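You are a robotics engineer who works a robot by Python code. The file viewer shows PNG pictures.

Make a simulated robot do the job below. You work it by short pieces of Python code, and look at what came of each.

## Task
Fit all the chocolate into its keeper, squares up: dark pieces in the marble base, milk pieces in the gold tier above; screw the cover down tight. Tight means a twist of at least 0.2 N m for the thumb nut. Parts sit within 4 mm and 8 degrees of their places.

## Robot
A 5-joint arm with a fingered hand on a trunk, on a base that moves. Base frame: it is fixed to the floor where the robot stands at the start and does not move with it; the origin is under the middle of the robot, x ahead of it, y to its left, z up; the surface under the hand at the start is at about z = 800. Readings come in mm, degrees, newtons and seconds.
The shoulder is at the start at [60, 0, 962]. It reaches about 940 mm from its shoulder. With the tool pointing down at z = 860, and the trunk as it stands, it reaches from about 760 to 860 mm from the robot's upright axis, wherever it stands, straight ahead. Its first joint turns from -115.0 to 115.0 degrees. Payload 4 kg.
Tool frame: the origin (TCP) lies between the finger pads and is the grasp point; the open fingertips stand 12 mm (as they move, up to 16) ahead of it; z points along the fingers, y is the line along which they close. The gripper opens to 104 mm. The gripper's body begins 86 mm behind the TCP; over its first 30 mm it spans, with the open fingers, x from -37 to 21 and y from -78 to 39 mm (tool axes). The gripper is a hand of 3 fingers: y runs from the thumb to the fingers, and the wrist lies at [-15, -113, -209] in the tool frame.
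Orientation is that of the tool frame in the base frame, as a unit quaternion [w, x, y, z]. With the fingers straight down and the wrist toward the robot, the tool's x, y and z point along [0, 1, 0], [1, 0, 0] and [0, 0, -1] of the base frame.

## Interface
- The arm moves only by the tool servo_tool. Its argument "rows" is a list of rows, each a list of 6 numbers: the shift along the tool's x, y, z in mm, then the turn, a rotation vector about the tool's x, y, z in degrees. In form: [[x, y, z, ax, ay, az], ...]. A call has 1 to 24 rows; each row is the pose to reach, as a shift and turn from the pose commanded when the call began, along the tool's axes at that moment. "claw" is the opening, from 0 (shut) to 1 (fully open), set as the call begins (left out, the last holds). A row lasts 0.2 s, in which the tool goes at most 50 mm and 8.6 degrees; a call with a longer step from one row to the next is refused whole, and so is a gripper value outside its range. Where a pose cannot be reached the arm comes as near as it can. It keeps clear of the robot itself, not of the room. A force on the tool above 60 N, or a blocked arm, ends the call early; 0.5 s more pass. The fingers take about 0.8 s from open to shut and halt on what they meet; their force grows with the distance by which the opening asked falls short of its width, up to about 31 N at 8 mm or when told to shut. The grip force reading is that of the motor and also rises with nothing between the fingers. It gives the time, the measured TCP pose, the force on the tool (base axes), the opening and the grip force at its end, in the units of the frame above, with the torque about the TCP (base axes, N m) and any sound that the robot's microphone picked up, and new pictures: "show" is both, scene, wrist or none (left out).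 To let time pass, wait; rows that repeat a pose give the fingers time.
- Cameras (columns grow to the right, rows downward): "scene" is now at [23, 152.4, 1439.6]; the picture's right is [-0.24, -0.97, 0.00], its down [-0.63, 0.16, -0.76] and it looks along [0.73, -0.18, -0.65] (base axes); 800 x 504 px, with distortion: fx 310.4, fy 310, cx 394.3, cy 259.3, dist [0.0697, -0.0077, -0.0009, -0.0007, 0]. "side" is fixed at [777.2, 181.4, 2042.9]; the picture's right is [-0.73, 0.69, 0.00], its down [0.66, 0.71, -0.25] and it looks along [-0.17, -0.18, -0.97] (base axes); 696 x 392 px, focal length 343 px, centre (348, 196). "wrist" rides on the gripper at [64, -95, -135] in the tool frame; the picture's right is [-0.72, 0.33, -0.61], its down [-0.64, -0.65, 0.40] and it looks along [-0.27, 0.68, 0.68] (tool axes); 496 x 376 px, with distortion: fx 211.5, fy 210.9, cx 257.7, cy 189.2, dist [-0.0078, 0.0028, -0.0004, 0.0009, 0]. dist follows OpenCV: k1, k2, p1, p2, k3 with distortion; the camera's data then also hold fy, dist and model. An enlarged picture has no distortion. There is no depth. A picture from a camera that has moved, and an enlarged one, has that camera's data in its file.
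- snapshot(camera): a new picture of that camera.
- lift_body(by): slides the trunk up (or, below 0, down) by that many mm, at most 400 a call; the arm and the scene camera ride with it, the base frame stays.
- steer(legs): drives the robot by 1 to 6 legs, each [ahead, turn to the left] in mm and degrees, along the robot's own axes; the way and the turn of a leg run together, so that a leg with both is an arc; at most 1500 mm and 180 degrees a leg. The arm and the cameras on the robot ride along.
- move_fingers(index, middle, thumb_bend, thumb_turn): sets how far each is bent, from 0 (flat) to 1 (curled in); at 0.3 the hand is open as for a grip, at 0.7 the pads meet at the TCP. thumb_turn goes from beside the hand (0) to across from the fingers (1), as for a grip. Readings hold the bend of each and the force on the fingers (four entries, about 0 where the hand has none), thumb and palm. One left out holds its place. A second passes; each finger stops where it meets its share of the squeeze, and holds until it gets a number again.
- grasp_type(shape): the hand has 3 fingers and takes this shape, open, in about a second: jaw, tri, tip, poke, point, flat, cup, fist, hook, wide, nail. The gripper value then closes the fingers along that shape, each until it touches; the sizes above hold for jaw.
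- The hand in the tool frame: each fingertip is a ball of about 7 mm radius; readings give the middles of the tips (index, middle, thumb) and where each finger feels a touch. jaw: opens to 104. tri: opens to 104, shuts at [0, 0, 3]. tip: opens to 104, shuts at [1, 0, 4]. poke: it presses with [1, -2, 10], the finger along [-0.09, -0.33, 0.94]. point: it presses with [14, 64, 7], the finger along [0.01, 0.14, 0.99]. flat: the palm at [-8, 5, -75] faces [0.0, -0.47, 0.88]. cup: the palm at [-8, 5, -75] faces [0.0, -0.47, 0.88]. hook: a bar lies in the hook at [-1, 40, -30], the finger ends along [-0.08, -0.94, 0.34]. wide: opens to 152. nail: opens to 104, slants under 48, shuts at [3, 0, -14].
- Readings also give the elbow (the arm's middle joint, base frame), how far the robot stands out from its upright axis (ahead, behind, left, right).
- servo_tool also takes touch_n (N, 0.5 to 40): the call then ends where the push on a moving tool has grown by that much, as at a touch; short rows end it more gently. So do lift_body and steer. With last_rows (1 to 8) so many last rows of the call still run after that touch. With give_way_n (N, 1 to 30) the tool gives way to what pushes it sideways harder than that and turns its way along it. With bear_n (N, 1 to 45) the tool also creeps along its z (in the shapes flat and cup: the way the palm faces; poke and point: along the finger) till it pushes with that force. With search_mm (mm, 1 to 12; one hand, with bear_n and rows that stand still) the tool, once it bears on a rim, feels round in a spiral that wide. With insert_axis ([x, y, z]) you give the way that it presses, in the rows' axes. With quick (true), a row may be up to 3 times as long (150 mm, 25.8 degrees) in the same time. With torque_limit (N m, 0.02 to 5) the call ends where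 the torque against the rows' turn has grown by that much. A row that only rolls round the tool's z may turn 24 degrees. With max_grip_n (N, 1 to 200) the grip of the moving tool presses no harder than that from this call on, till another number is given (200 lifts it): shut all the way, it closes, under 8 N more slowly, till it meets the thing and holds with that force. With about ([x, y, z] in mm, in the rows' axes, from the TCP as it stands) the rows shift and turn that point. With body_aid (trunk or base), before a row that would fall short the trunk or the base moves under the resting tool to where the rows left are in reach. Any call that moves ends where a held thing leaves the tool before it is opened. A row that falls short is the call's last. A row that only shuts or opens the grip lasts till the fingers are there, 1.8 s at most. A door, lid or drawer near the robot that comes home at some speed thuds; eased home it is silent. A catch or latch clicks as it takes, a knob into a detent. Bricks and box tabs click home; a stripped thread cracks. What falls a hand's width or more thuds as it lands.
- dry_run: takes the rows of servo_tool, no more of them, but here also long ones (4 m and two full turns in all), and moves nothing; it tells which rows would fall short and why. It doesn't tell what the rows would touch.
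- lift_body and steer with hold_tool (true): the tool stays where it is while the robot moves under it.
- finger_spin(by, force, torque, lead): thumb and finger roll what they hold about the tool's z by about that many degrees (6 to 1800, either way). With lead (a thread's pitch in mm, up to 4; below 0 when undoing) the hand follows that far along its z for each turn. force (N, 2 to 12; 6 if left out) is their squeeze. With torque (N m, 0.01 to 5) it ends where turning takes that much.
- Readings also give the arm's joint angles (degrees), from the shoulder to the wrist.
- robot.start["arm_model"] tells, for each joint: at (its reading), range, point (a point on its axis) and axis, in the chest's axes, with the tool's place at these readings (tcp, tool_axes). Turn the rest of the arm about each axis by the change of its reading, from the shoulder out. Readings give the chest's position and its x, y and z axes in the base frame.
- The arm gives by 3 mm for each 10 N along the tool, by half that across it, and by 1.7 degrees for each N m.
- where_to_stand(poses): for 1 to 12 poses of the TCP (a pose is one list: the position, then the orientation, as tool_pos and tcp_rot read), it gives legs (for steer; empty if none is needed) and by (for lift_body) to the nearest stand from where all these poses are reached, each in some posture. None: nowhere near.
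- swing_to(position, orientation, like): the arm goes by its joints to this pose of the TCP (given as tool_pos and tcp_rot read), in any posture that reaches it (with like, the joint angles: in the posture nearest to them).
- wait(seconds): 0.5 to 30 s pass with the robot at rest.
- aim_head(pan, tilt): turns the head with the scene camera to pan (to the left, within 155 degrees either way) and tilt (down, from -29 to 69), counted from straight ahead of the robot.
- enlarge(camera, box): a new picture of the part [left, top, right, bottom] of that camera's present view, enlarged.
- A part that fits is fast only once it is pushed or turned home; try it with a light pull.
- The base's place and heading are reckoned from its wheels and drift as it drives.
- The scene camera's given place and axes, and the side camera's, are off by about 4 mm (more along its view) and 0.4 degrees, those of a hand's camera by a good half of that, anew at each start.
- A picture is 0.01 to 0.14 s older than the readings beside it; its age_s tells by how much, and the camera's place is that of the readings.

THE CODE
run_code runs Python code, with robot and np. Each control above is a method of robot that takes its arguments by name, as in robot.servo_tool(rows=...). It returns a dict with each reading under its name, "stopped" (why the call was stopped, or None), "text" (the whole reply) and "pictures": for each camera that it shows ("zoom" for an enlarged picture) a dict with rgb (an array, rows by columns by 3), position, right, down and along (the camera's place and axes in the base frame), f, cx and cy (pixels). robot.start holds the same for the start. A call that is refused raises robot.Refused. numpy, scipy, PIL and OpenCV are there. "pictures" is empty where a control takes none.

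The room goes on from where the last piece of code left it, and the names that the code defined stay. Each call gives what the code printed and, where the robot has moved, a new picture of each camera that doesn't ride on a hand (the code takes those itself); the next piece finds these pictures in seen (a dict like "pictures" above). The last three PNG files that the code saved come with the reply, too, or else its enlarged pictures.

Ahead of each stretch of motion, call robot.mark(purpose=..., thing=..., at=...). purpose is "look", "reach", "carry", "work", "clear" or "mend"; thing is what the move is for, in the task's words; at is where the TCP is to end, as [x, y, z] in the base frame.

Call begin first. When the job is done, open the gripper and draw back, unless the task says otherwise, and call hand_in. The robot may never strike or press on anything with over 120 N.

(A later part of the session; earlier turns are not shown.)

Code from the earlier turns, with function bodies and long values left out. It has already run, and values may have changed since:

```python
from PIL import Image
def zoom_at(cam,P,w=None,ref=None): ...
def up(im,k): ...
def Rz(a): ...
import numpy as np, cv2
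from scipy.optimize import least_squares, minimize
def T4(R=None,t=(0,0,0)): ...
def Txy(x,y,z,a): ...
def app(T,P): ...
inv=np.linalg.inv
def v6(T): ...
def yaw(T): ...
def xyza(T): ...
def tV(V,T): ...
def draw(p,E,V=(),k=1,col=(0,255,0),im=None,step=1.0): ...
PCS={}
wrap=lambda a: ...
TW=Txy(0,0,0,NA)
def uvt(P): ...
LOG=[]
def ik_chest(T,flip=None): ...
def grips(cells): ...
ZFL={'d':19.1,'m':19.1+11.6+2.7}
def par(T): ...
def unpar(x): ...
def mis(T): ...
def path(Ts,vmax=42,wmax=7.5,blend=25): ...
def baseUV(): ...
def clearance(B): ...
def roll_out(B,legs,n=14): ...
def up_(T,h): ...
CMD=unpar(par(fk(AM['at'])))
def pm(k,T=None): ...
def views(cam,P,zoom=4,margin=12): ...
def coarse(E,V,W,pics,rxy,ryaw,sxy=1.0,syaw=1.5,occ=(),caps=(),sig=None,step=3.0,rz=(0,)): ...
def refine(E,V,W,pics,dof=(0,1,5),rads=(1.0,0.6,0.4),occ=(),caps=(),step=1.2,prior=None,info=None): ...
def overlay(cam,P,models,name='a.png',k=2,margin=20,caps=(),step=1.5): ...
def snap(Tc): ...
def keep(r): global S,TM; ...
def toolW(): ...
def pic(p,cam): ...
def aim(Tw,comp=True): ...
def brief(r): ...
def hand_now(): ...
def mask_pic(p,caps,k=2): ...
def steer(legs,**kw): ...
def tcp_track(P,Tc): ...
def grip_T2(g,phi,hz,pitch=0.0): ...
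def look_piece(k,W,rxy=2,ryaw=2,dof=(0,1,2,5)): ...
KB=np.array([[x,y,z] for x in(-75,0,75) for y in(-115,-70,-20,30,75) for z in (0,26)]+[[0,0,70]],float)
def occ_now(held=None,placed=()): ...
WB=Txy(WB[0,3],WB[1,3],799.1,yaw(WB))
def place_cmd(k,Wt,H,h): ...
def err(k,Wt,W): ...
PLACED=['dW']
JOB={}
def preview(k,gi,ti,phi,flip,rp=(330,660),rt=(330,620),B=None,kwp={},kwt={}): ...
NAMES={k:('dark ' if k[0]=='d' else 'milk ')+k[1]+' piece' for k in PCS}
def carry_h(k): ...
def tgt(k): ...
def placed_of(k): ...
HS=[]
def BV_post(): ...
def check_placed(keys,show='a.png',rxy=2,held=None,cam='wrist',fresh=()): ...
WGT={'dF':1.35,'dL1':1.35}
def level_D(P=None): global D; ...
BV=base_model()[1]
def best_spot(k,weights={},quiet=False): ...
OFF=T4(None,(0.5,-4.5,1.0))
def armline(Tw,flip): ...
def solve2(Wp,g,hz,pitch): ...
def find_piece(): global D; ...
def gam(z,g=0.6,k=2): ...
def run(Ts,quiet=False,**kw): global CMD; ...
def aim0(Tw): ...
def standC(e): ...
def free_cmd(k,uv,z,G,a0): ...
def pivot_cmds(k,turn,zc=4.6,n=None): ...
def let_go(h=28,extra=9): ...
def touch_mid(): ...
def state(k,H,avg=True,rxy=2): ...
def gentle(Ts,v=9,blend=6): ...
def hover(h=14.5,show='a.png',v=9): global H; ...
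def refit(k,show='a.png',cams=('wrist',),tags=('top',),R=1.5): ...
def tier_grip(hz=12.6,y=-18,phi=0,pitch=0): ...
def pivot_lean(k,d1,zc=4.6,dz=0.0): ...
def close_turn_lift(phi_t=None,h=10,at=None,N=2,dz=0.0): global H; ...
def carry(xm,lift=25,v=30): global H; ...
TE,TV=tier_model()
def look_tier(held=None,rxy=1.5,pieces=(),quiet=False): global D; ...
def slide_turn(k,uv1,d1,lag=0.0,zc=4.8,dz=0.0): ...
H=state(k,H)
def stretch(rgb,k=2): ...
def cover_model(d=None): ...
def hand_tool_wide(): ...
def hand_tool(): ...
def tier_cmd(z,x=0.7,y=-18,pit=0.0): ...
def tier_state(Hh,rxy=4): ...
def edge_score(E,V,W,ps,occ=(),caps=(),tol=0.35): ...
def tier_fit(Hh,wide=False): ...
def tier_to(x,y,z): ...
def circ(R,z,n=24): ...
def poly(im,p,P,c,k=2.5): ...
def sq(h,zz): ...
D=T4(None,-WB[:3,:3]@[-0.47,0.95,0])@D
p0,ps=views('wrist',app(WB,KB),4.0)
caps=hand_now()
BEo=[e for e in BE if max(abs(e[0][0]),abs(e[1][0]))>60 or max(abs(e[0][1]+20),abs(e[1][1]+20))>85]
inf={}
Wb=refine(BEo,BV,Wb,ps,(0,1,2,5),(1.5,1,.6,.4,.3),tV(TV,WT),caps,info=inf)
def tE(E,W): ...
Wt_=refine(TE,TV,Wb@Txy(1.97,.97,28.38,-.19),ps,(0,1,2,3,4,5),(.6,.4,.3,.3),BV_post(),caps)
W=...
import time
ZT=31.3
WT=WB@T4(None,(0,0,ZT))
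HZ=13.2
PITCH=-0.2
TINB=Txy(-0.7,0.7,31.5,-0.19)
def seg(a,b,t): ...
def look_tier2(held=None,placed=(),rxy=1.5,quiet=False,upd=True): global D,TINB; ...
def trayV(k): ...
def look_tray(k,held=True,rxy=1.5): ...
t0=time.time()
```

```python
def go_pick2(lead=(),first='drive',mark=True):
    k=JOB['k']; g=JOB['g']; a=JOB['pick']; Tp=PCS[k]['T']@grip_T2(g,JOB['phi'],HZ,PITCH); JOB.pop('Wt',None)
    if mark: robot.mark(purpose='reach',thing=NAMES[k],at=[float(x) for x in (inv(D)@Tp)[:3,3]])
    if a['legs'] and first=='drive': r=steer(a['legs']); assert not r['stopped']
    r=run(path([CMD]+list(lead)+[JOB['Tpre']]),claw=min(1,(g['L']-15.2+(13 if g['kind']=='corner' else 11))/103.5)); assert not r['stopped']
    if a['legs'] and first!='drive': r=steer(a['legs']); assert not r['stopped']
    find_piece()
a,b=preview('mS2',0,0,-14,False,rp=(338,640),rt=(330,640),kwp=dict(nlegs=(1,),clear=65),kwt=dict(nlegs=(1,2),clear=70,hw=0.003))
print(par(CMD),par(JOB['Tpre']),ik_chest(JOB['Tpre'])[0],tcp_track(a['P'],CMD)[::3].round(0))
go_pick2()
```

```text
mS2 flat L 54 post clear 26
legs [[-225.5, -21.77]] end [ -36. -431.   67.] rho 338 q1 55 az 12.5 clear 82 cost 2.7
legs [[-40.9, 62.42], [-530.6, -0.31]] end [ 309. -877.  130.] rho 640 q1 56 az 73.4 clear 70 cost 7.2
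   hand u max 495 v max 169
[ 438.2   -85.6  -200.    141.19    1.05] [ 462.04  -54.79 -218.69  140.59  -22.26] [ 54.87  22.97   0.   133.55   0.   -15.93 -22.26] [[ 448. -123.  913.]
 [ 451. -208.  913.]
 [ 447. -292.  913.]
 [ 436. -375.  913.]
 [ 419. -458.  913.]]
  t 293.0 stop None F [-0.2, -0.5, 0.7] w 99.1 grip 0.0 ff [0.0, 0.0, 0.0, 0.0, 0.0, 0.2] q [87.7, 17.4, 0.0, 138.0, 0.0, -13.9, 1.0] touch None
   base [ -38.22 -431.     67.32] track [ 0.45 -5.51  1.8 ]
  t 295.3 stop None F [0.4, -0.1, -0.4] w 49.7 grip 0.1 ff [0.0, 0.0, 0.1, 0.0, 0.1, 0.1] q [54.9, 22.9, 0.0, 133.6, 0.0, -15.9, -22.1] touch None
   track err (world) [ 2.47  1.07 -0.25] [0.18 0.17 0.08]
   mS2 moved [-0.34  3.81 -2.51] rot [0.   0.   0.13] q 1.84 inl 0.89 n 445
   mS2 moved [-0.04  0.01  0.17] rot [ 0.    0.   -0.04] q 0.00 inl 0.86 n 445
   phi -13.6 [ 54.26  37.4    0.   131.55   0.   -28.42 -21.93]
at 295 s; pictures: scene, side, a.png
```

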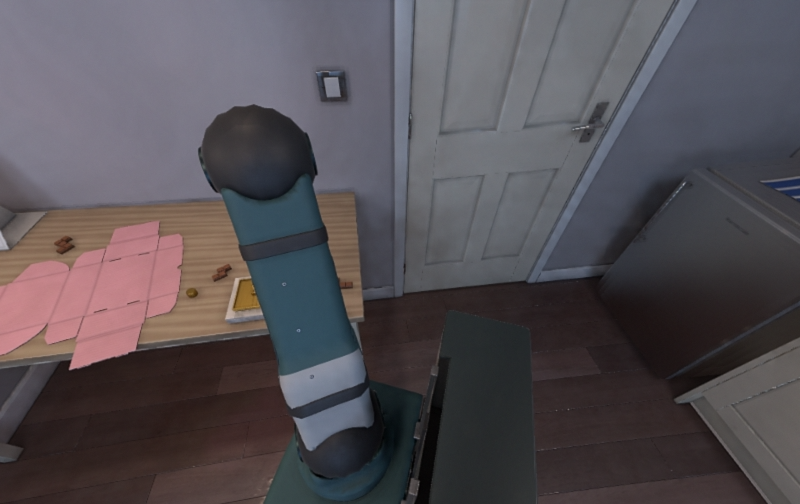

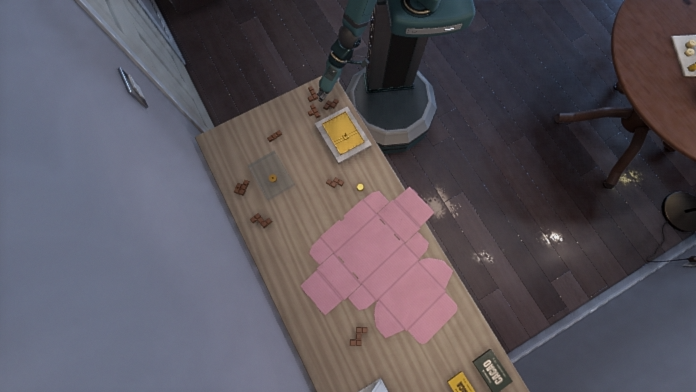

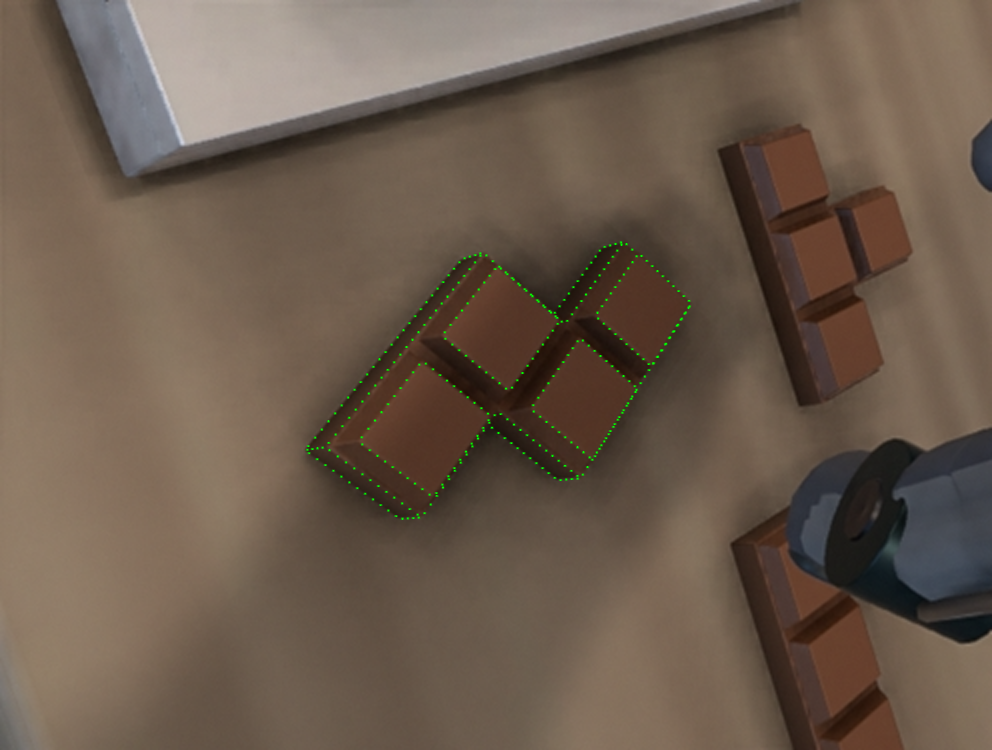

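```python
def shift_g(d): 
    g=JOB['g']; g['a']=g['a']+d; g['b']=g['b']+d; JOB['phi'],JOB['Tgoal']=solve2(PCS[JOB['k']]['T'],g,HZ,PITCH)
def where(W):
    k=JOB['k']; Tg=W@grip_T2(JOB['g'],JOB['phi'],HZ,PITCH); e=inv(W)[:3,:3]@(toolW()[:3,3]-Tg[:3,3]); d=JOB['g']['b']-JOB['g']['a']; d=d/np.linalg.norm(d)
    e=np.array([e[:2]@d,e[:2]@[-d[1],d[0]],e[2]]); print('   tcp off (along, across, up)',e,'rot',v6(inv(Tg)@toolW())[3:],'F',S.get('mean force') or S['force']); return e
def grab2(show='a.png'):
    global D
    k=JOB['k']; Tg=JOB['Tgoal']; W0=PCS[k]['T']
    Ts=path([CMD,snap(aim(up_(Tg,30))),snap(aim(up_(Tg,7)))],vmax=28,blend=10)+[snap(aim(up_(Tg,h))) for h in (4.5,3.5)]
    r=run(Ts,quiet=True); assert not r['stopped']
    W=look_piece(k,W0); where(W); JOB['phi'],Tg=solve2(W,JOB['g'],HZ,PITCH)
    r=run([snap(aim(up_(Tg,h))) for h in (1.2,0.2,0,0)],quiet=True); assert not r['stopped']
    W=look_piece(k,W); JOB['W']=W; e=where(W)
    if show: Image.fromarray(gam(zoom_at('wrist',(inv(D)@toolW())[:3,3],170),0.8)).save(show)
    return e
def fix_grab(dz=None):
    k=JOB['k']; JOB['phi'],Tg=solve2(JOB['W'],JOB['g'],HZ,PITCH); T=snap(aim(up_(Tg,dz or 0))); r=run([T,T],quiet=True); JOB['W']=look_piece(k,JOB['W']); return where(JOB['W'])
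def close5(N=5):
    global H
    k=JOB['k']; HS.clear(); r=run([CMD],claw=0.0,max_grip_n=N); H=state(k,inv(toolW())@JOB['W']); HS.clear()
    print('   tcp over piece bottom %.1f'%inv(H)[2,3]); f=S['finger forces']; return min(f[0],f[4])>2.3
def lift5(h=10,pre=(),Hn=None,at=None,show='a.png'):
    global H
    k=JOB['k']; Hn=H if Hn is None else Hn; at=(inv(D)@tgt(k)@inv(Hn))[:3,3] if at is None else at; robot.mark(purpose='carry',thing=NAMES[k],at=[float(a) for a in at])
    T0=pre[-1] if len(pre) else CMD
    r=run(list(pre)+gentle([T0,snap(up_(T0,h))],6),quiet=True); assert not r['stopped'],r['stopped']
    HS.clear(); H=state(k,Hn); print('   tcp over piece bottom %.1f'%inv(H)[2,3],S.get('touch'),'tilt',v6(inv(T4(Rz(yaw(toolW()@H))))@T4((toolW()@H)[:3,:3]))[3:5])
    if show: p=pic(zoom_at('wrist',(inv(D)@toolW())[:3,3],170),'wrist'); Image.fromarray(draw(p,*pm(k,toolW()@H),2,im=mask_pic(p,hand_now(),2),step=2)).save(show)
shift_g(np.array([0,-1.0])); e=grab2()
```

```text
mS2 moved [-0.09 -0.79  1.06] rot [0.   0.   0.11] q 1.66 inl 0.81 n 362
   tcp off (along, across, up) [-0.1  -0.02  3.51] rot [ 0.11 -0.09 -0.  ] F [0.1, 0.3, 0.3]
   mS2 moved [ 1.11  1.18 -1.05] rot [0.   0.   0.05] q 1.70 inl 0.84 n 363
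   tcp off (along, across, up) [ 0.02 -0.12  0.2 ] rot [0.08 0.12 0.03] F [-0.4, -0.1, 2.2]
at 298 s; pictures: scene, side, a.png
```

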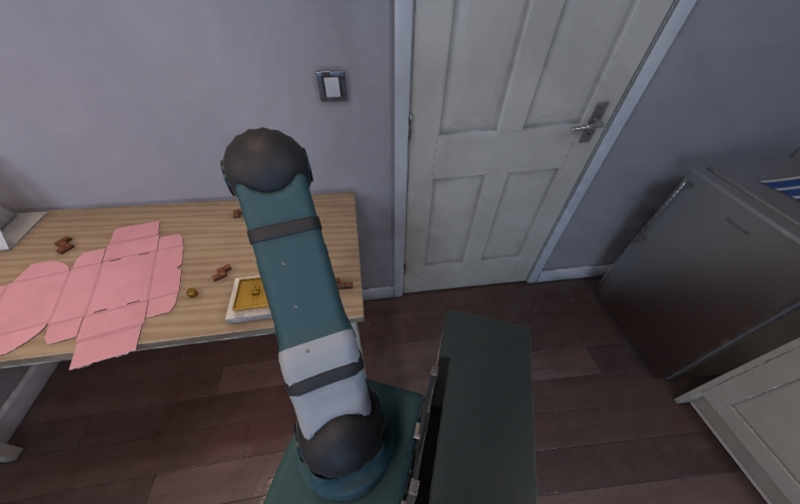

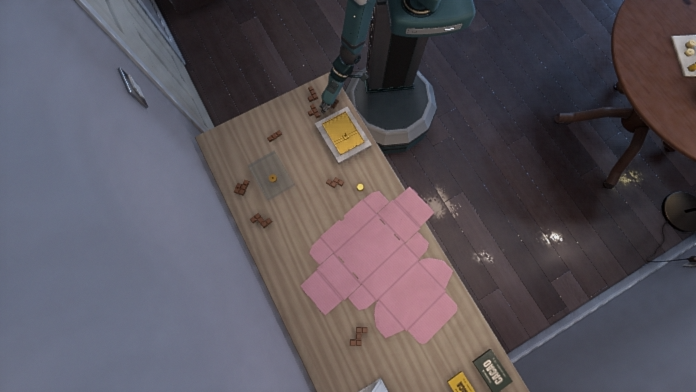

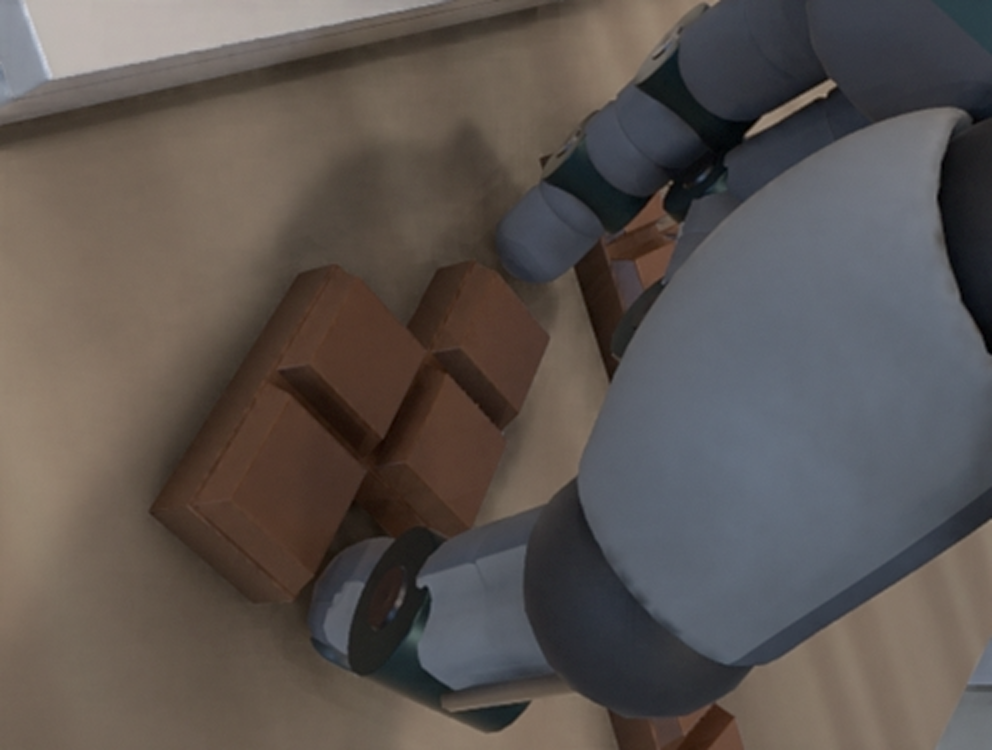

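```python
print(S['finger forces'],S.get('touch'))
if close5(): lift5()
```

```text
[0.8, 0.1, 0.0, 0.0, 1.1, 0.1] [[3.6, 34.8, 12.6], None, [3.9, -36.8, 11.4]]
  t 298.5 stop None F [-0.31, 0.12, 2.18] w 36.8 grip 0.0 ff [1.8, 0.1, 0.1, 0.0, 1.5, 0.0] q [54.4, 37.2, 0.0, 131.5, 0.0, -28.1, -22.0] touch [[2.6, 26.1, 11.0], None, [1.9, -27.7, 11.1]]
   track err (world) [3.57 1.36 0.14] [ 0.33  0.19 -0.06]
   t 298.5 com in tool [10.23 -9.88  3.69] (free [10.01 -9.44  4.33] ) rot [ 0.19  0.23 -0.18] z 801.3 inl 0.88/524 w 36.8 F 0.0 1.8 1.5
   tcp over piece bottom 13.1
at 299 s; pictures: scene, side, 2099_zoom.png, 2100_zoom.png, 2101_zoom.png
```

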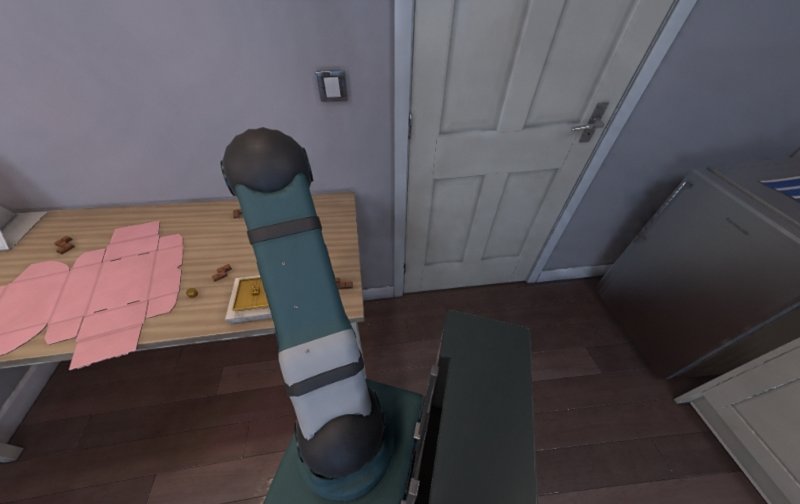

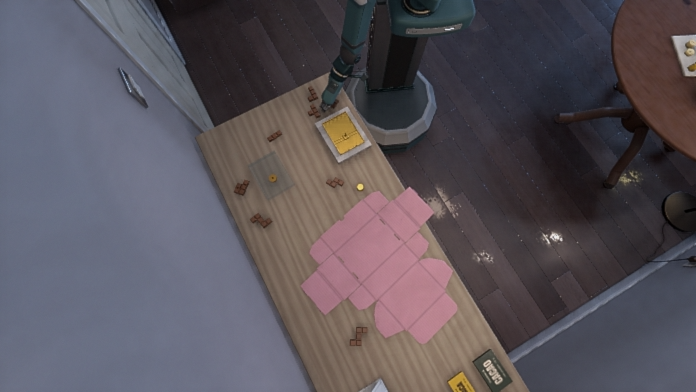

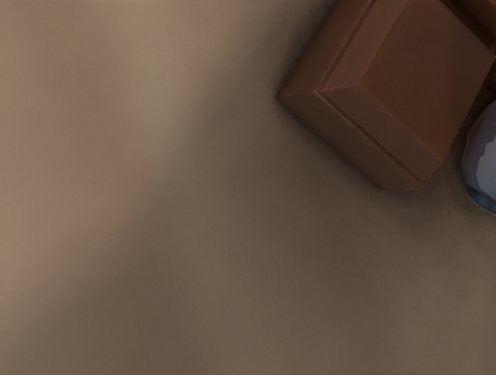

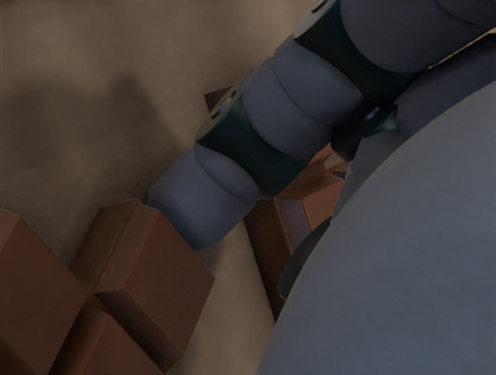

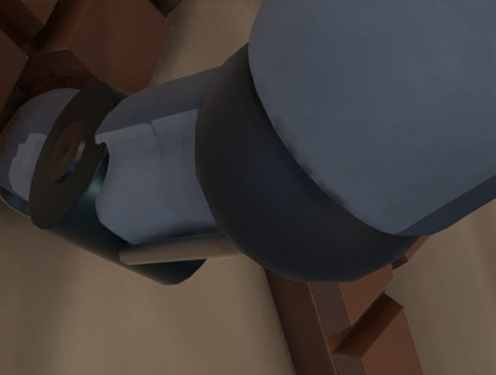

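```python
for L in LOG[-75:]:
    if L['width']<60: print(L['time_s'],L['width'],L['finger_force'],L['finger forces'][0],L['finger forces'][4],L.get('mean force') or L['force'],L.get('touch'))
print(S['text'])
```

```text
185.2 57.5 3.3 2.2 2.0 [-0.39, -0.28, 1.02] [[2.0, 33.2, 7.7], None, [1.1, -32.7, 6.5]]
186.3 56.1 1.7 1.9 1.8 [0.2, 0.5, -0.7] [[0.4, 28.9, 4.8], None, [0.1, -30.8, 4.7]]
188.2 56.2 2.2 1.7 1.5 [0.2, 0.3, -0.5] [[0.2, 28.3, 4.4], None, [-0.1, -29.7, 5.0]]
189.9 56.2 2.0 2.1 2.0 [-0.7, 0.1, 1.0] [[-0.4, 30.1, 5.6], None, [0.9, -30.1, 5.2]]
192.7 56.2 2.1 1.7 1.7 [-0.2, -0.7, -0.7] [[0.2, 30.5, 4.9], None, [0.2, -29.7, 6.0]]
194.6 56.2 2.7 1.9 2.1 [-0.5, 0.1, 1.0] [[-0.2, 28.8, 5.0], None, [-0.4, -29.7, 5.0]]
197.2 56.3 2.2 2.1 2.0 [0.3, 0.2, 0.3] [[0.2, 30.2, 5.2], None, [-0.4, -30.1, 4.6]]
202.1 31.3 0.0 0.1 0.0 [-0.2, 0.2, -0.1] None
203.5 31.1 0.0 0.0 2.9 [0.1, -0.7, 2.3] [None, None, [-5.5, -24.0, 11.0]]
205.0 14.2 2.4 3.9 6.5 [-0.74, 0.38, 3.12] [[0.4, 6.4, 5.2], None, [-1.7, -15.3, 6.8]]
206.0 13.0 1.6 3.1 2.9 [0.2, -0.8, -0.4] [[0.2, 7.3, 5.0], None, [-0.4, -11.0, 4.9]]
210.4 12.9 1.8 2.4 2.5 [0.2, 0.0, -0.2] [[-0.2, 7.6, 5.8], None, [0.5, -11.9, 6.3]]
213.8 12.9 1.8 2.5 2.5 [-0.8, 0.3, 0.3] [[-0.2, 8.0, 5.9], None, [0.1, -12.6, 5.8]]
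216.2 13.3 2.1 2.6 2.4 [0.0, -0.1, -0.5] [[-0.6, 7.6, 6.3], None, [-0.3, -11.7, 6.1]]
217.3 13.4 1.7 2.6 5.3 [-0.2, -0.2, 3.0] [[0.2, 8.6, 6.4], None, [-3.2, -15.7, 8.4]]
219.8 29.6 0.0 0.0 0.1 [0.3, -0.5, 0.0] None
222.7 50.1 0.0 0.1 0.1 [-0.6, -0.1, 0.2] None
224.1 50.4 0.1 0.0 0.8 [0.0, 0.7, 0.9] [None, None, [3.9, -36.5, 12.0]]
225.2 38.2 3.2 1.5 2.5 [-0.53, -0.45, 1.45] [[0.4, 18.5, 5.3], None, [0.1, -24.5, 7.1]]
227.2 22.3 0.1 1.3 0.9 [0.3, -0.1, 2.0] [[2.5, 18.9, 11.0], None, [2.1, -17.0, 9.8]]
228.1 51.3 0.1 0.0 0.0 [0.4, 0.3, 0.8] None
229.3 50.6 0.1 1.1 0.0 [-0.2, -0.2, 0.5] [[3.2, 34.5, 12.5], None, None]
229.5 50.4 0.0 0.8 0.0 [-0.4, -0.2, 1.4] [[3.5, 33.9, 12.2], None, None]
230.8 35.4 2.5 3.4 3.1 [0.02, 0.17, 1.03] [[-0.4, 19.9, 4.6], None, [1.3, -19.6, 6.0]]
231.7 34.9 1.2 2.4 2.1 [0.5, 0.7, -0.2] [[0.4, 19.0, 5.2], None, [1.4, -20.0, 4.7]]
232.4 35.4 2.5 3.5 3.1 [-0.34, 0.07, 0.59] [[-0.5, 18.9, 5.0], None, [-0.9, -20.1, 4.9]]
233.5 32.0 2.6 2.4 2.2 [0.1, -0.4, -0.5] [[0.1, 19.3, 6.8], None, [1.8, -20.9, 6.4]]
234.5 34.4 2.5 2.5 3.3 [0.0, -0.5, 0.7] [[0.3, 19.4, 6.3], None, [0.1, -19.7, 5.8]]
236.1 42.8 0.0 1.0 0.0 [0.1, -0.6, 1.3] [[2.6, 30.4, 12.3], None, None]
237.2 36.3 2.9 3.8 2.8 [0.23, 0.11, 1.6] [[1.4, 21.3, 6.7], None, [0.9, -21.2, 4.6]]
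238.3 36.4 2.5 2.7 2.5 [0.3, 0.2, -0.8] [[0.5, 19.0, 4.3], None, [0.9, -20.9, 5.0]]
241.2 23.8 0.1 0.1 0.0 [0.0, 0.4, -0.3] None
242.4 0.0 1.8 0.1 0.1 [0.14, -0.14, 0.38] None
245.4 45.0 0.0 0.0 0.1 [-0.1, -0.7, 0.2] None
247.3 45.0 0.0 0.1 0.0 [0.6, 0.5, 0.7] None
248.7 45.0 0.0 0.0 0.0 [-0.1, 0.5, 0.2] None
249.9 29.4 2.5 2.0 1.8 [-0.15, 0.18, 0.13] [[-1.1, 18.2, 7.6], None, [-1.0, -17.7, 6.0]]
252.6 30.4 2.2 2.4 1.7 [-0.8, -0.6, 1.7] [[0.4, 19.3, 8.3], None, [-0.3, -16.5, 5.9]]
254.4 45.4 0.0 1.6 1.0 [0.8, -0.3, 1.9] [[2.7, 31.3, 11.5], None, [2.9, -33.4, 11.9]]
255.1 36.0 3.5 2.7 2.9 [0.15, 0.17, 2.99] [[2.2, 23.8, 8.4], None, [1.6, -25.3, 9.3]]
256.6 35.8 4.6 4.2 4.0 [0.2, -0.4, -0.7] [[0.1, 19.7, 4.7], None, [0.0, -19.4, 5.5]]
258.6 35.8 5.1 4.3 4.0 [0.02, -0.14, -0.37] [[-1.0, 20.3, 5.6], None, [0.4, -20.2, 4.8]]
262.1 35.8 5.3 3.9 3.7 [1.1, -0.6, -0.2] [[0.1, 19.6, 5.4], None, [-0.4, -20.3, 4.9]]
263.2 35.8 5.0 4.0 3.6 [0.3, -0.5, -0.8] [[-0.2, 20.3, 5.7], None, [0.0, -20.0, 4.6]]
263.9 35.8 4.6 6.8 4.5 [-0.4, 0.7, 2.4] [[1.3, 20.9, 6.9], None, [1.4, -21.3, 5.8]]
264.2 35.8 5.1 6.8 4.6 [0.1, 0.1, 2.3] [[1.1, 22.3, 7.8], None, [1.5, -21.3, 6.1]]
266.5 45.1 0.1 0.0 0.0 [-0.7, -0.2, 0.2] None
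295.3 49.7 0.1 0.0 0.1 [0.4, -0.1, -0.4] None
297.0 49.7 0.1 0.0 0.0 [0.1, 0.3, 0.3] None
297.8 49.7 0.1 0.8 1.1 [-0.4, -0.1, 2.2] [[3.6, 34.8, 12.6], None, [3.9, -36.8, 11.4]]
298.5 36.8 0.0 1.8 1.5 [-0.31, 0.12, 2.18] [[2.6, 26.1, 11.0], None, [1.9, -27.7, 11.1]]
time_s: 298.5
tool_pos: [361.5, -371.5, 811.7]
tcp_rot: [0.097, 0.6, 0.791, -0.072]
force: [-0.2, 0.1, 4.1]
mean force: [-0.31, 0.12, 2.18]
torque: [0.0, -0.01, 0.0]
width: 36.8
finger_force: 0.0
shape: tip
bend: [0.55, 0.93, 0.56, 1.0]
finger forces: [1.8, 0.1, 0.1, 0.0, 1.5, 0.0]
fingertips: [[-0.2, 25.6, 3.7], [-9.2, -3.9, -47.2], [-1.6, -27.2, 2.7]]
touch: [[2.6, 26.1, 11.0], -, [1.9, -27.7, 11.1]]
joint angles: [54.4, 37.2, 0.0, 131.5, 0.0, -28.1, -22.0]
elbow: [135.5, -366.6, 1359.8]
joints allow a turn about the tool's z of: [0.0, 0.0]
trunk travel left (down, up): [-625.0, 365.0]
robot x, y, heading: [-139.0, -404.1, 52.8]
stands out: [383.0, 286.0, 326.0, 410.0]
chest position: [-136.2, -405.2, 1111.3]
chest axes: [[0.6075, 0.7943, 0.0001], [-0.7943, 0.6075, -0.0001], [-0.0001, 0.0, 1.0]]
head pan, tilt: [-74.9, 47.9]
at 299 s; pictures: none, as the robot has not moved
```

```python
r=keep(robot.wait(seconds=0.5)); brief(r)
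f=S['finger forces']
if min(f[0],f[4])>2.3: H=state('mS2',H); lift5()
def close5(N=5):
    global H
    k=JOB['k']; HS.clear(); r=run([CMD,CMD,CMD],claw=0.0,max_grip_n=N); H=state(k,inv(toolW())@JOB['W']); HS.clear()
    print('   tcp over piece bottom %.1f'%inv(H)[2,3]); f=S['finger forces']; return min(f[0],f[4])>2.3
```

```text
t 299.0 stop None F [0.42, 0.38, 2.82] w 36.8 grip 4.9 ff [5.5, 0.1, 0.0, 0.0, 4.3, 0.1] q [54.4, 37.3, 0.0, 131.5, 0.0, -28.2, -22.0] touch [[1.2, 20.8, 6.4], None, [0.1, -21.9, 4.8]]
   t 299.0 com in tool [ 10.22 -10.14   3.68] (free [10.15 -9.99  3.89] ) rot [-0.08 -0.2   0.19] z 801.0 inl 0.86/510 w 36.8 F 4.9 5.5 4.3
   t 299.9 com in tool [ 10.02 -10.11   4.71] (free [ 10.02 -10.12   4.7 ] ) rot [-1.77 -0.54 -0.67] z 809.4 inl 0.86/494 w 34.8 F 3.1 3.3 3.0
   tcp over piece bottom 13.6 [[0.7, 19.7, 4.9], None, [-0.2, -21.2, 4.6]] tilt [-1.66 -0.6 ]
at 300 s; pictures: scene, side, a.png
```

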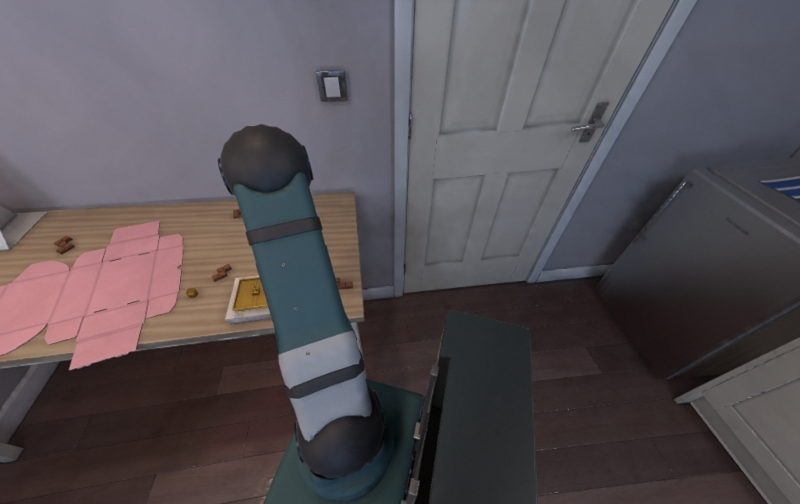

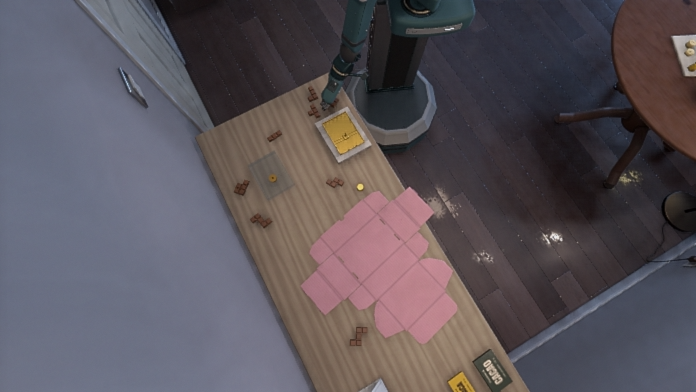

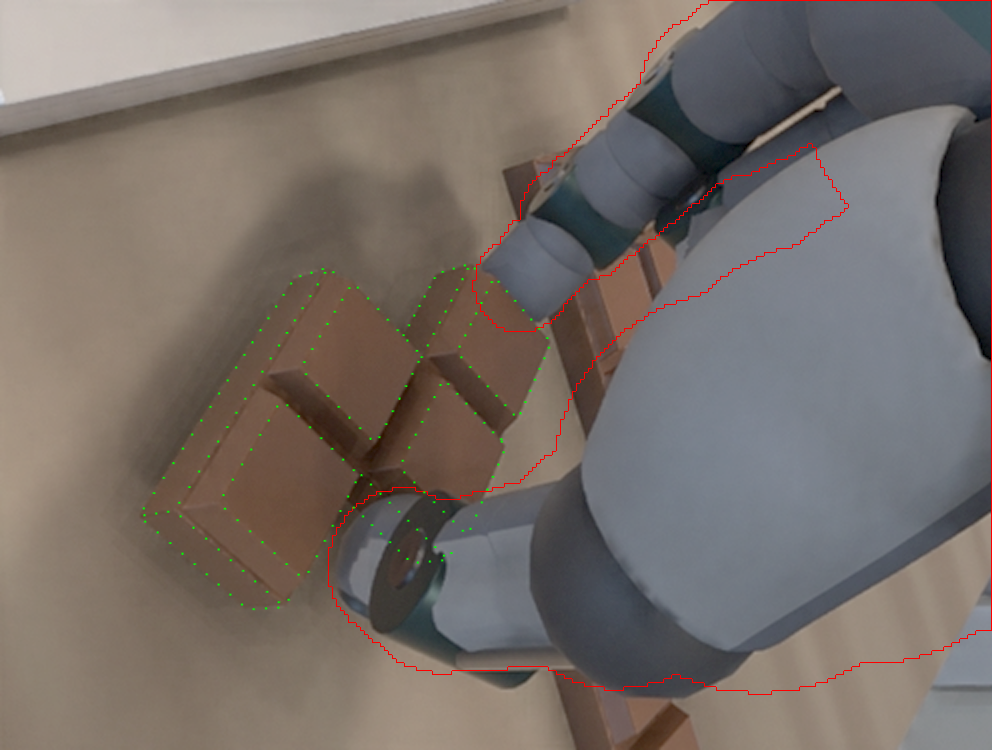

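```python
def plan_carry2(rt=(330,640),nlegs=(2,),clear=65,xm0=None,umin=365,vmin=-392,rmax=800,tries=10,wl=1.0,Tpl=None,B=None,x0=None,h=None):
    """legs and a middle arm pose such that the piece stays over the table"""
    k=JOB['k']; level_D(toolW()[:3,3]); Tpl=tgt(k)@inv(H) if Tpl is None else Tpl; B=baseUV() if B is None else B; x0=par(CMD) if x0 is None else x0
    W,d=armline(inv(TW)@Tpl,False); az=np.degrees(np.arctan2(d[1],d[0])); c0=min(clear,clearance(B)[0]-1); rng=np.random.default_rng(0); best=None; pt=uvt(Tpl[:3,3])
    def ev(x):
        P=roll_out(B,x[2:].reshape(-1,2)*[100,10]); h_=np.radians(P[:,2]); J=P[:,:2]+60*np.c_[np.cos(h_),np.sin(h_)]; a=h_+np.radians(x[1]*10); tr=J+x[0]*100*np.c_[np.cos(a),np.sin(a)]
        v=W[:2]-J[-1]; return P,tr,J,d[0]*v[1]-d[1]*v[0],v@d,wrap(P[-1,2]-az)
    p_now=uvt(toolW()[:3,3]) if B is None else ev(np.r_[x0[0]/100,x0[1]/10,0,0])[1][0]
    def cost(x):
        P,tr,J,lat,r,q1=ev(x); l=x[2:].reshape(-1,2)
        return np.sqrt((l[:,0]/2.5)**2+(l[:,1]/3)**2+1e-4).sum()+wl*(np.sqrt(((tr[0]-p_now)**2).sum()+25)+np.sqrt(((tr[-1]-pt)**2).sum()+25))/120
    def ineq(x):
        P,tr,J,lat,r,q1=ev(x); cl=clearance(P[1:])
        return np.r_[(cl-c0)/50,(cl[-1]-clear)/50,(r-rt[0])/50,(rt[1]-r)/50,(103-q1)/10,(tr[:,0]-umin)/50,(tr[:,1]-vmin)/50,(850-tr[:,0])/50,x[0]-4.45,rmax/100-x[0],x[1]+10.3]
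    for n in nlegs:
        for t in range(tries):
            xs=np.r_[rng.uniform(5,7.8),rng.uniform(-9,-5),rng.normal(0,1,2*n)*np.tile([4,3],n)/n]
            s=minimize(cost,xs,method='SLSQP',constraints=[dict(type='eq',fun=lambda x:ev(x)[3]/50),dict(type='ineq',fun=ineq)],options=dict(maxiter=80,ftol=1e-5))
            if abs(ev(s.x)[3])<0.3 and ineq(s.x).min()>-0.03 and (best is None or s.fun+0.8*n<best[0]): best=(s.fun+0.8*n,s.x)
    if best is None: print('none'); return None
    x=best[1]; P,tr,J,lat,r,q1=ev(x); e=P[-1]; legs=[[round(float(a*100),1),round(float(b*10),2)] for a,b in x[2:].reshape(-1,2)]; C=standC(e)
    Tpre=snap(inv(C)@up_(Tpl,h or carry_h(k))@OFF); xm=(x[0]*100,x[1]*10)
    print('legs',legs,'end',e.round(0),'rho %.0f q1 %.0f az %.1f clear %.0f cost %.1f'%(r,q1,az,clearance(P).min(),best[0]),'xm',np.round(xm),'from',x0.round(0),'to',par(Tpre).round(0)); print('   track',p_now.round(0),tr[::3].round(0).tolist(),pt.round(0))
    JOB.update(place=dict(legs=legs,end=e,P=P,C=C),Tpre2=Tpre,xm=xm,track=tr); return JOB['place']
t0=time.time()
for nl in ((2,),(3,)): plan_carry2(nlegs=nl,rt=(330,660)); print(time.time()-t0)
```

```text
legs [[3.1, 54.62], [-585.3, 22.77]] end [ 363. -856.  145.] rho 624 q1 68 az 76.2 clear 65 cost 8.5 xm [735. -68.] from [ 461.  -54. -290.  140.  -22.] to [ 740.  -68. -216.  142.  -20.]
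   track [ 436. -277.] [[722.0, -389.0], [697.0, -236.0], [642.0, -91.0], [558.0, 40.0], [449.0, 151.0], [369.0, 188.0], [386.0, 116.0], [408.0, 47.0], [437.0, -21.0], [471.0, -85.0]] [488. -97.]
1.9615240097045898
legs [[20.6, 49.59], [-476.6, 28.15], [-115.3, -1.9]] end [ 367. -840.  143.] rho 606 q1 67 az 76.2 clear 65 cost 9.1 xm [719. -67.] from [ 461.  -54. -290.  140.  -22.] to [ 722.  -67. -216.  142.  -20.]
   track [ 436. -277.] [[706.0, -372.0], [683.0, -232.0], [635.0, -99.0], [562.0, 23.0], [469.0, 129.0], [390.0, 175.0], [377.0, 128.0], [368.0, 80.0], [365.0, 31.0], [367.0, -18.0], [385.0, -44.0], [411.0, -59.0], [436.0, -74.0], [461.0, -89.0], [486.0, -105.0]] [488. -97.]
5.824096441268921
at 300 s; pictures: none, as the robot has not moved
```

```python
plan_carry2(nlegs=(2,),rt=(330,660),vmin=-385)
def to_mid(v=16,lift=22,z=None):
    global H
    k=JOB['k']; x0=par(CMD); x0[2]+=lift; x=par(JOB['Tpre2']); x[:2]=JOB['xm']
    if z is not None: x[2]+=z
    r=run(gentle([CMD,unpar(x0),unpar(x)],v,blend=25),quiet=True); assert not r['stopped']; H=state(k,H); print('   tcp over bottom %.1f'%inv(H)[2,3],S.get('touch'))
to_mid()
```

```text
legs [[5.3, 54.37], [-587.9, 22.68]] end [ 363. -858.  144.] rho 626 q1 68 az 76.2 clear 65 cost 8.5 xm [736. -68.] from [ 461.  -54. -290.  140.  -22.] to [ 742.  -68. -216.  142.  -20.]
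   track [ 436. -277.] [[724.0, -385.0], [698.0, -232.0], [642.0, -87.0], [558.0, 44.0], [449.0, 155.0], [369.0, 192.0], [386.0, 119.0], [408.0, 49.0], [436.0, -20.0], [471.0, -85.0]] [488. -97.]
   t 305.6 com in tool [  9.47 -10.44   5.64] (free [  9.5  -10.49   5.56] ) rot [-2.81 -0.17  1.66] z 884.1 inl 0.82/509 w 35.1 F 3.1 2.9 2.8
   tcp over bottom 14.0 [[0.4, 19.2, 4.7], None, [-1.5, -21.2, 4.5]]
at 306 s; pictures: scene, side, 2126_zoom.png, 2127_zoom.png, 2128_zoom.png
```

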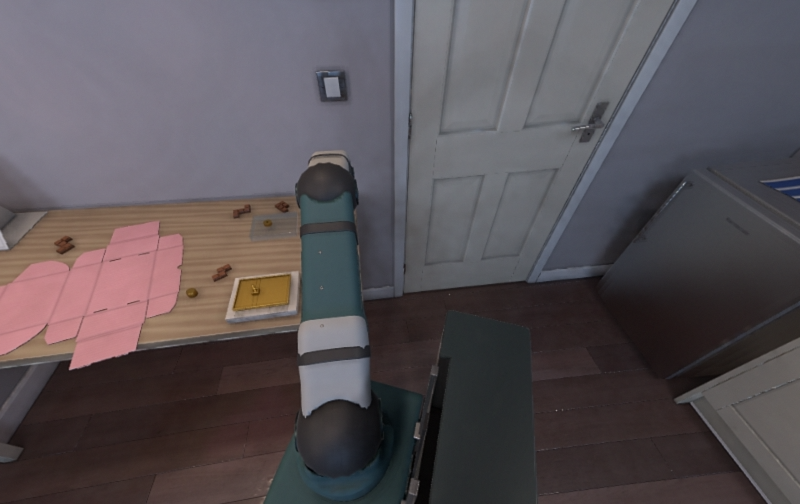

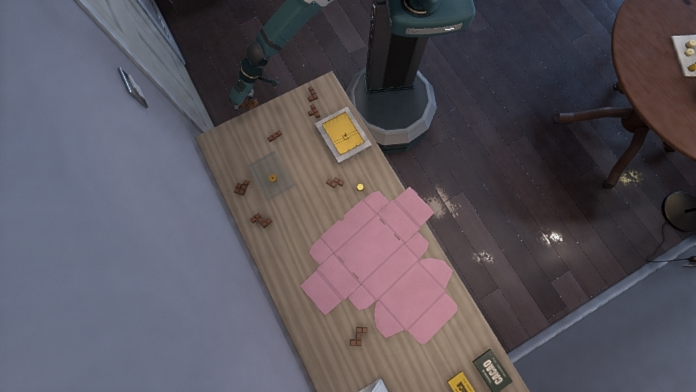

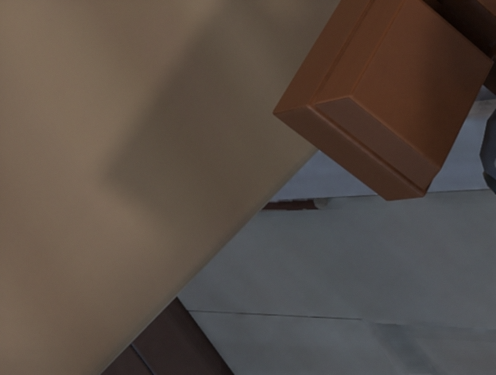

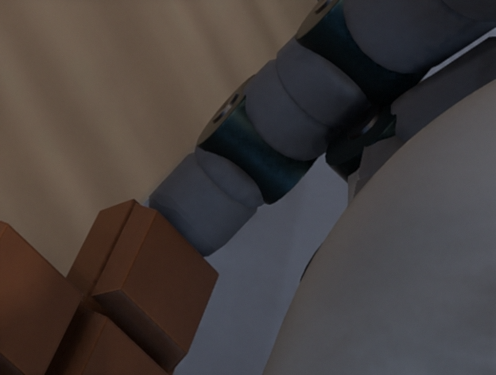

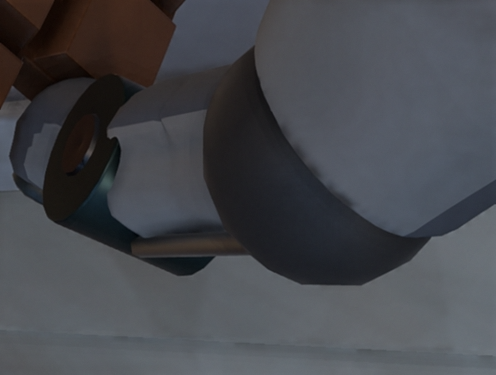

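```python
old=dict(JOB)
print(mis(inv(JOB['place']['C'])@tgt('mS2')@inv(H)@OFF))
plan_carry2(nlegs=(2,),rt=(330,680),vmin=-395,wl=3);
```

```text
1.4300627563663928
legs [[-1.8, 55.23], [-607.4, 24.05]] end [ 388. -867.  147.] rho 635 q1 69 az 78.0 clear 65 cost 6.5 xm [746. -68.] from [ 736.  -68. -216.  142.  -20.] to [ 748.  -68. -215.  143.  -15.]
   track [ 724. -385.] [[734.0, -389.0], [708.0, -233.0], [650.0, -85.0], [563.0, 47.0], [451.0, 160.0], [369.0, 196.0], [385.0, 123.0], [408.0, 52.0], [437.0, -16.0], [472.0, -82.0]] [488. -97.]
at 306 s; pictures: none, as the robot has not moved
```

```python
def drive2():
    global H
    k=JOB['k']
    if JOB['place']['legs']: r=steer(JOB['place']['legs']); assert not r['stopped']
    H=state(k,H); print('   tcp over bottom %.1f'%inv(H)[2,3]); look_tray(k,rxy=9)
    if placed_of(k): check_placed(placed_of(k),show=None,rxy=0,held=(k,H))
    JOB['Wt']=best_spot(k,WGT); print('   lean needed %.2f'%place_cmd(k,JOB['Wt'],H,14)[1],'err',err(k,JOB['Wt'],toolW()@H))
    Image.fromarray(up(robot.snapshot(camera='wrist')['pictures']['wrist']['rgb'],2)).save('a.png')
WGT={}
drive2()
```

```text
t 311.4 stop None F [-0.2, -0.7, -0.2] w 33.6 grip 2.5 ff [2.9, 0.0, 0.0, 0.0, 2.7, 0.0] q [67.8, 56.5, 0.0, 67.0, 0.0, 18.2, -19.9] touch [[0.6, 19.5, 4.9], None, [-1.0, -20.1, 5.8]]
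   base [ 393.88 -880.85  146.44] track [ 2.29 -0.12  0.69]
   t 311.4 com in tool [ 9.68 -9.89  6.39] (free [ 9.72 -9.98  6.27] ) rot [-0.68 -0.74 -0.54] z 883.9 inl 0.97/494 w 33.6 F 2.5 2.9 2.7
   tcp over bottom 14.5
   tier seen off by [-6.32 -5.38  3.39 -0.4 ] tilt [-0.03  0.14] q 2.10 score 0.90/0.92 (1) inl 0.65 n 1484 alone-joint [ 0.04  0.01 -0.08 -0.02]
   spot [0.07 0.03] -0.09 gaps {'mP': 0.84, None: 0.87, 'mT': 0.83, 'mZ2': 0.86} least later 0.82
   lean needed -0.02 err [  2.62 -19.85  47.42   1.03  -3.64   4.25]
at 311 s; pictures: scene, side, a.png
```

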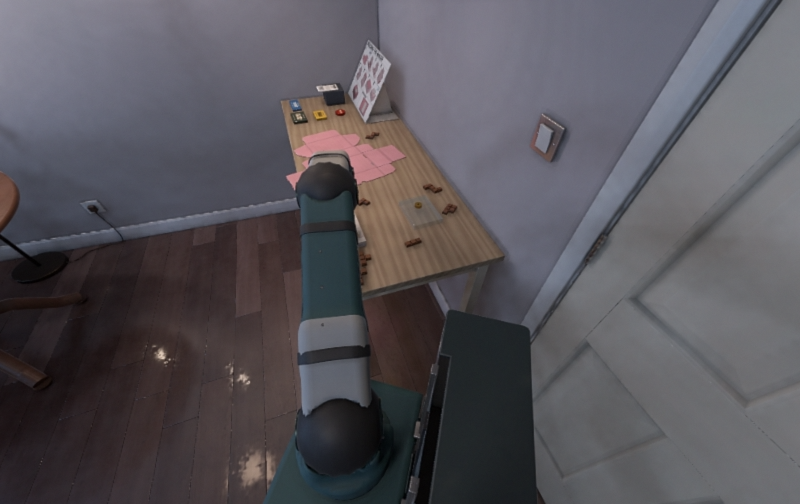

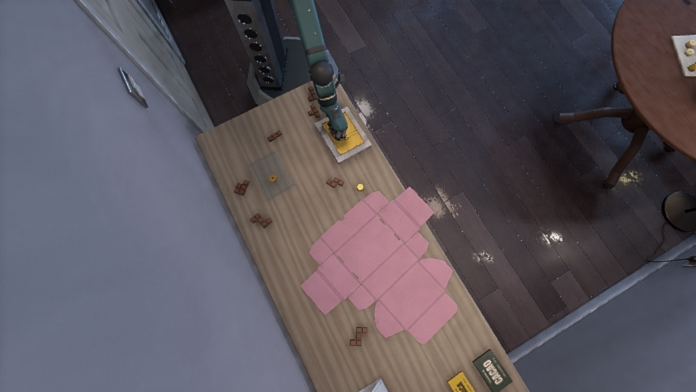

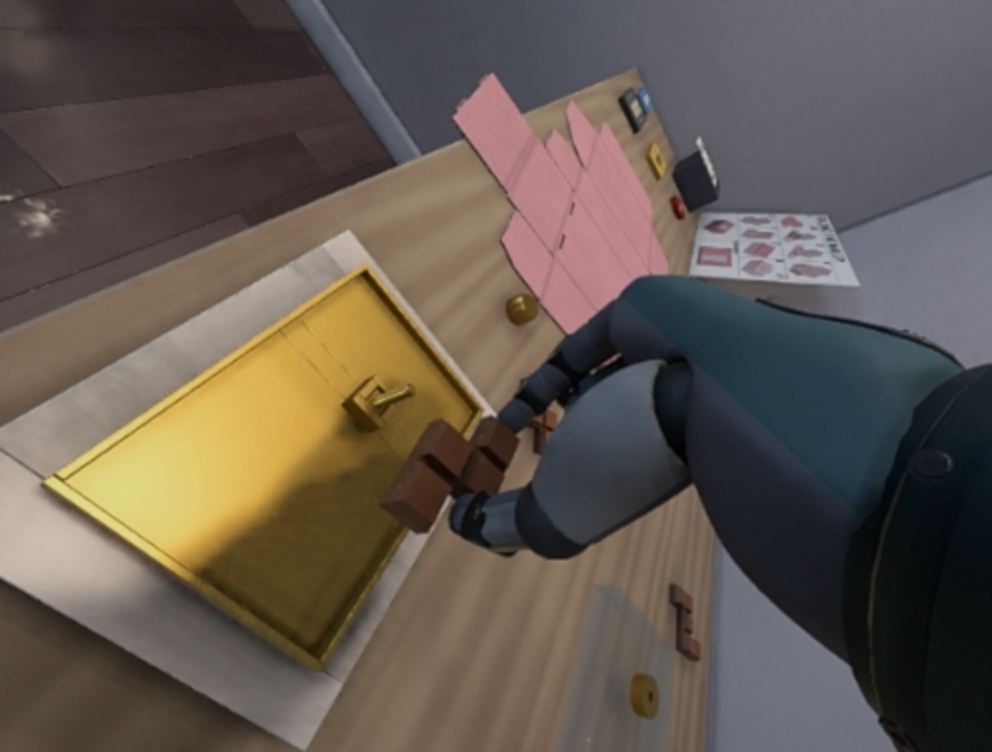

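```python
hover(15,v=8)
```

```text
t 313.6 stop None F [-0.3, -0.3, -0.3] w 33.6 grip 2.2 ff [2.8, 0.1, 0.1, 0.1, 2.6, 0.0] q [67.7, 64.2, 0.0, 57.2, 0.0, 22.0, -14.4] touch [[0.2, 18.7, 5.3], None, [-0.7, -20.3, 6.3]]
   track err (world) [-2.69 -1.16 -2.15] [ 0.1  -0.07 -0.29]
   t 313.6 com in tool [  9.8  -10.11   6.18] (free [  9.83 -10.17   6.1 ] ) rot [-0.23  0.05  0.  ] z 847.3 inl 0.99/486 w 33.6 F 2.2 2.8 2.6
   tier seen off by [ 0.1  -1.98 -0.49  0.29] tilt [0.1 0.3] q 0.00 score 0.87/0.90 (1) inl 0.68 n 1302 alone-joint [ 0.02  0.04 -0.09  0.03]
   err [-1.44 -0.29 14.62 -0.2  -0.35 -0.27] tcp over bottom 14.4
at 314 s; pictures: scene, side, a.png
```

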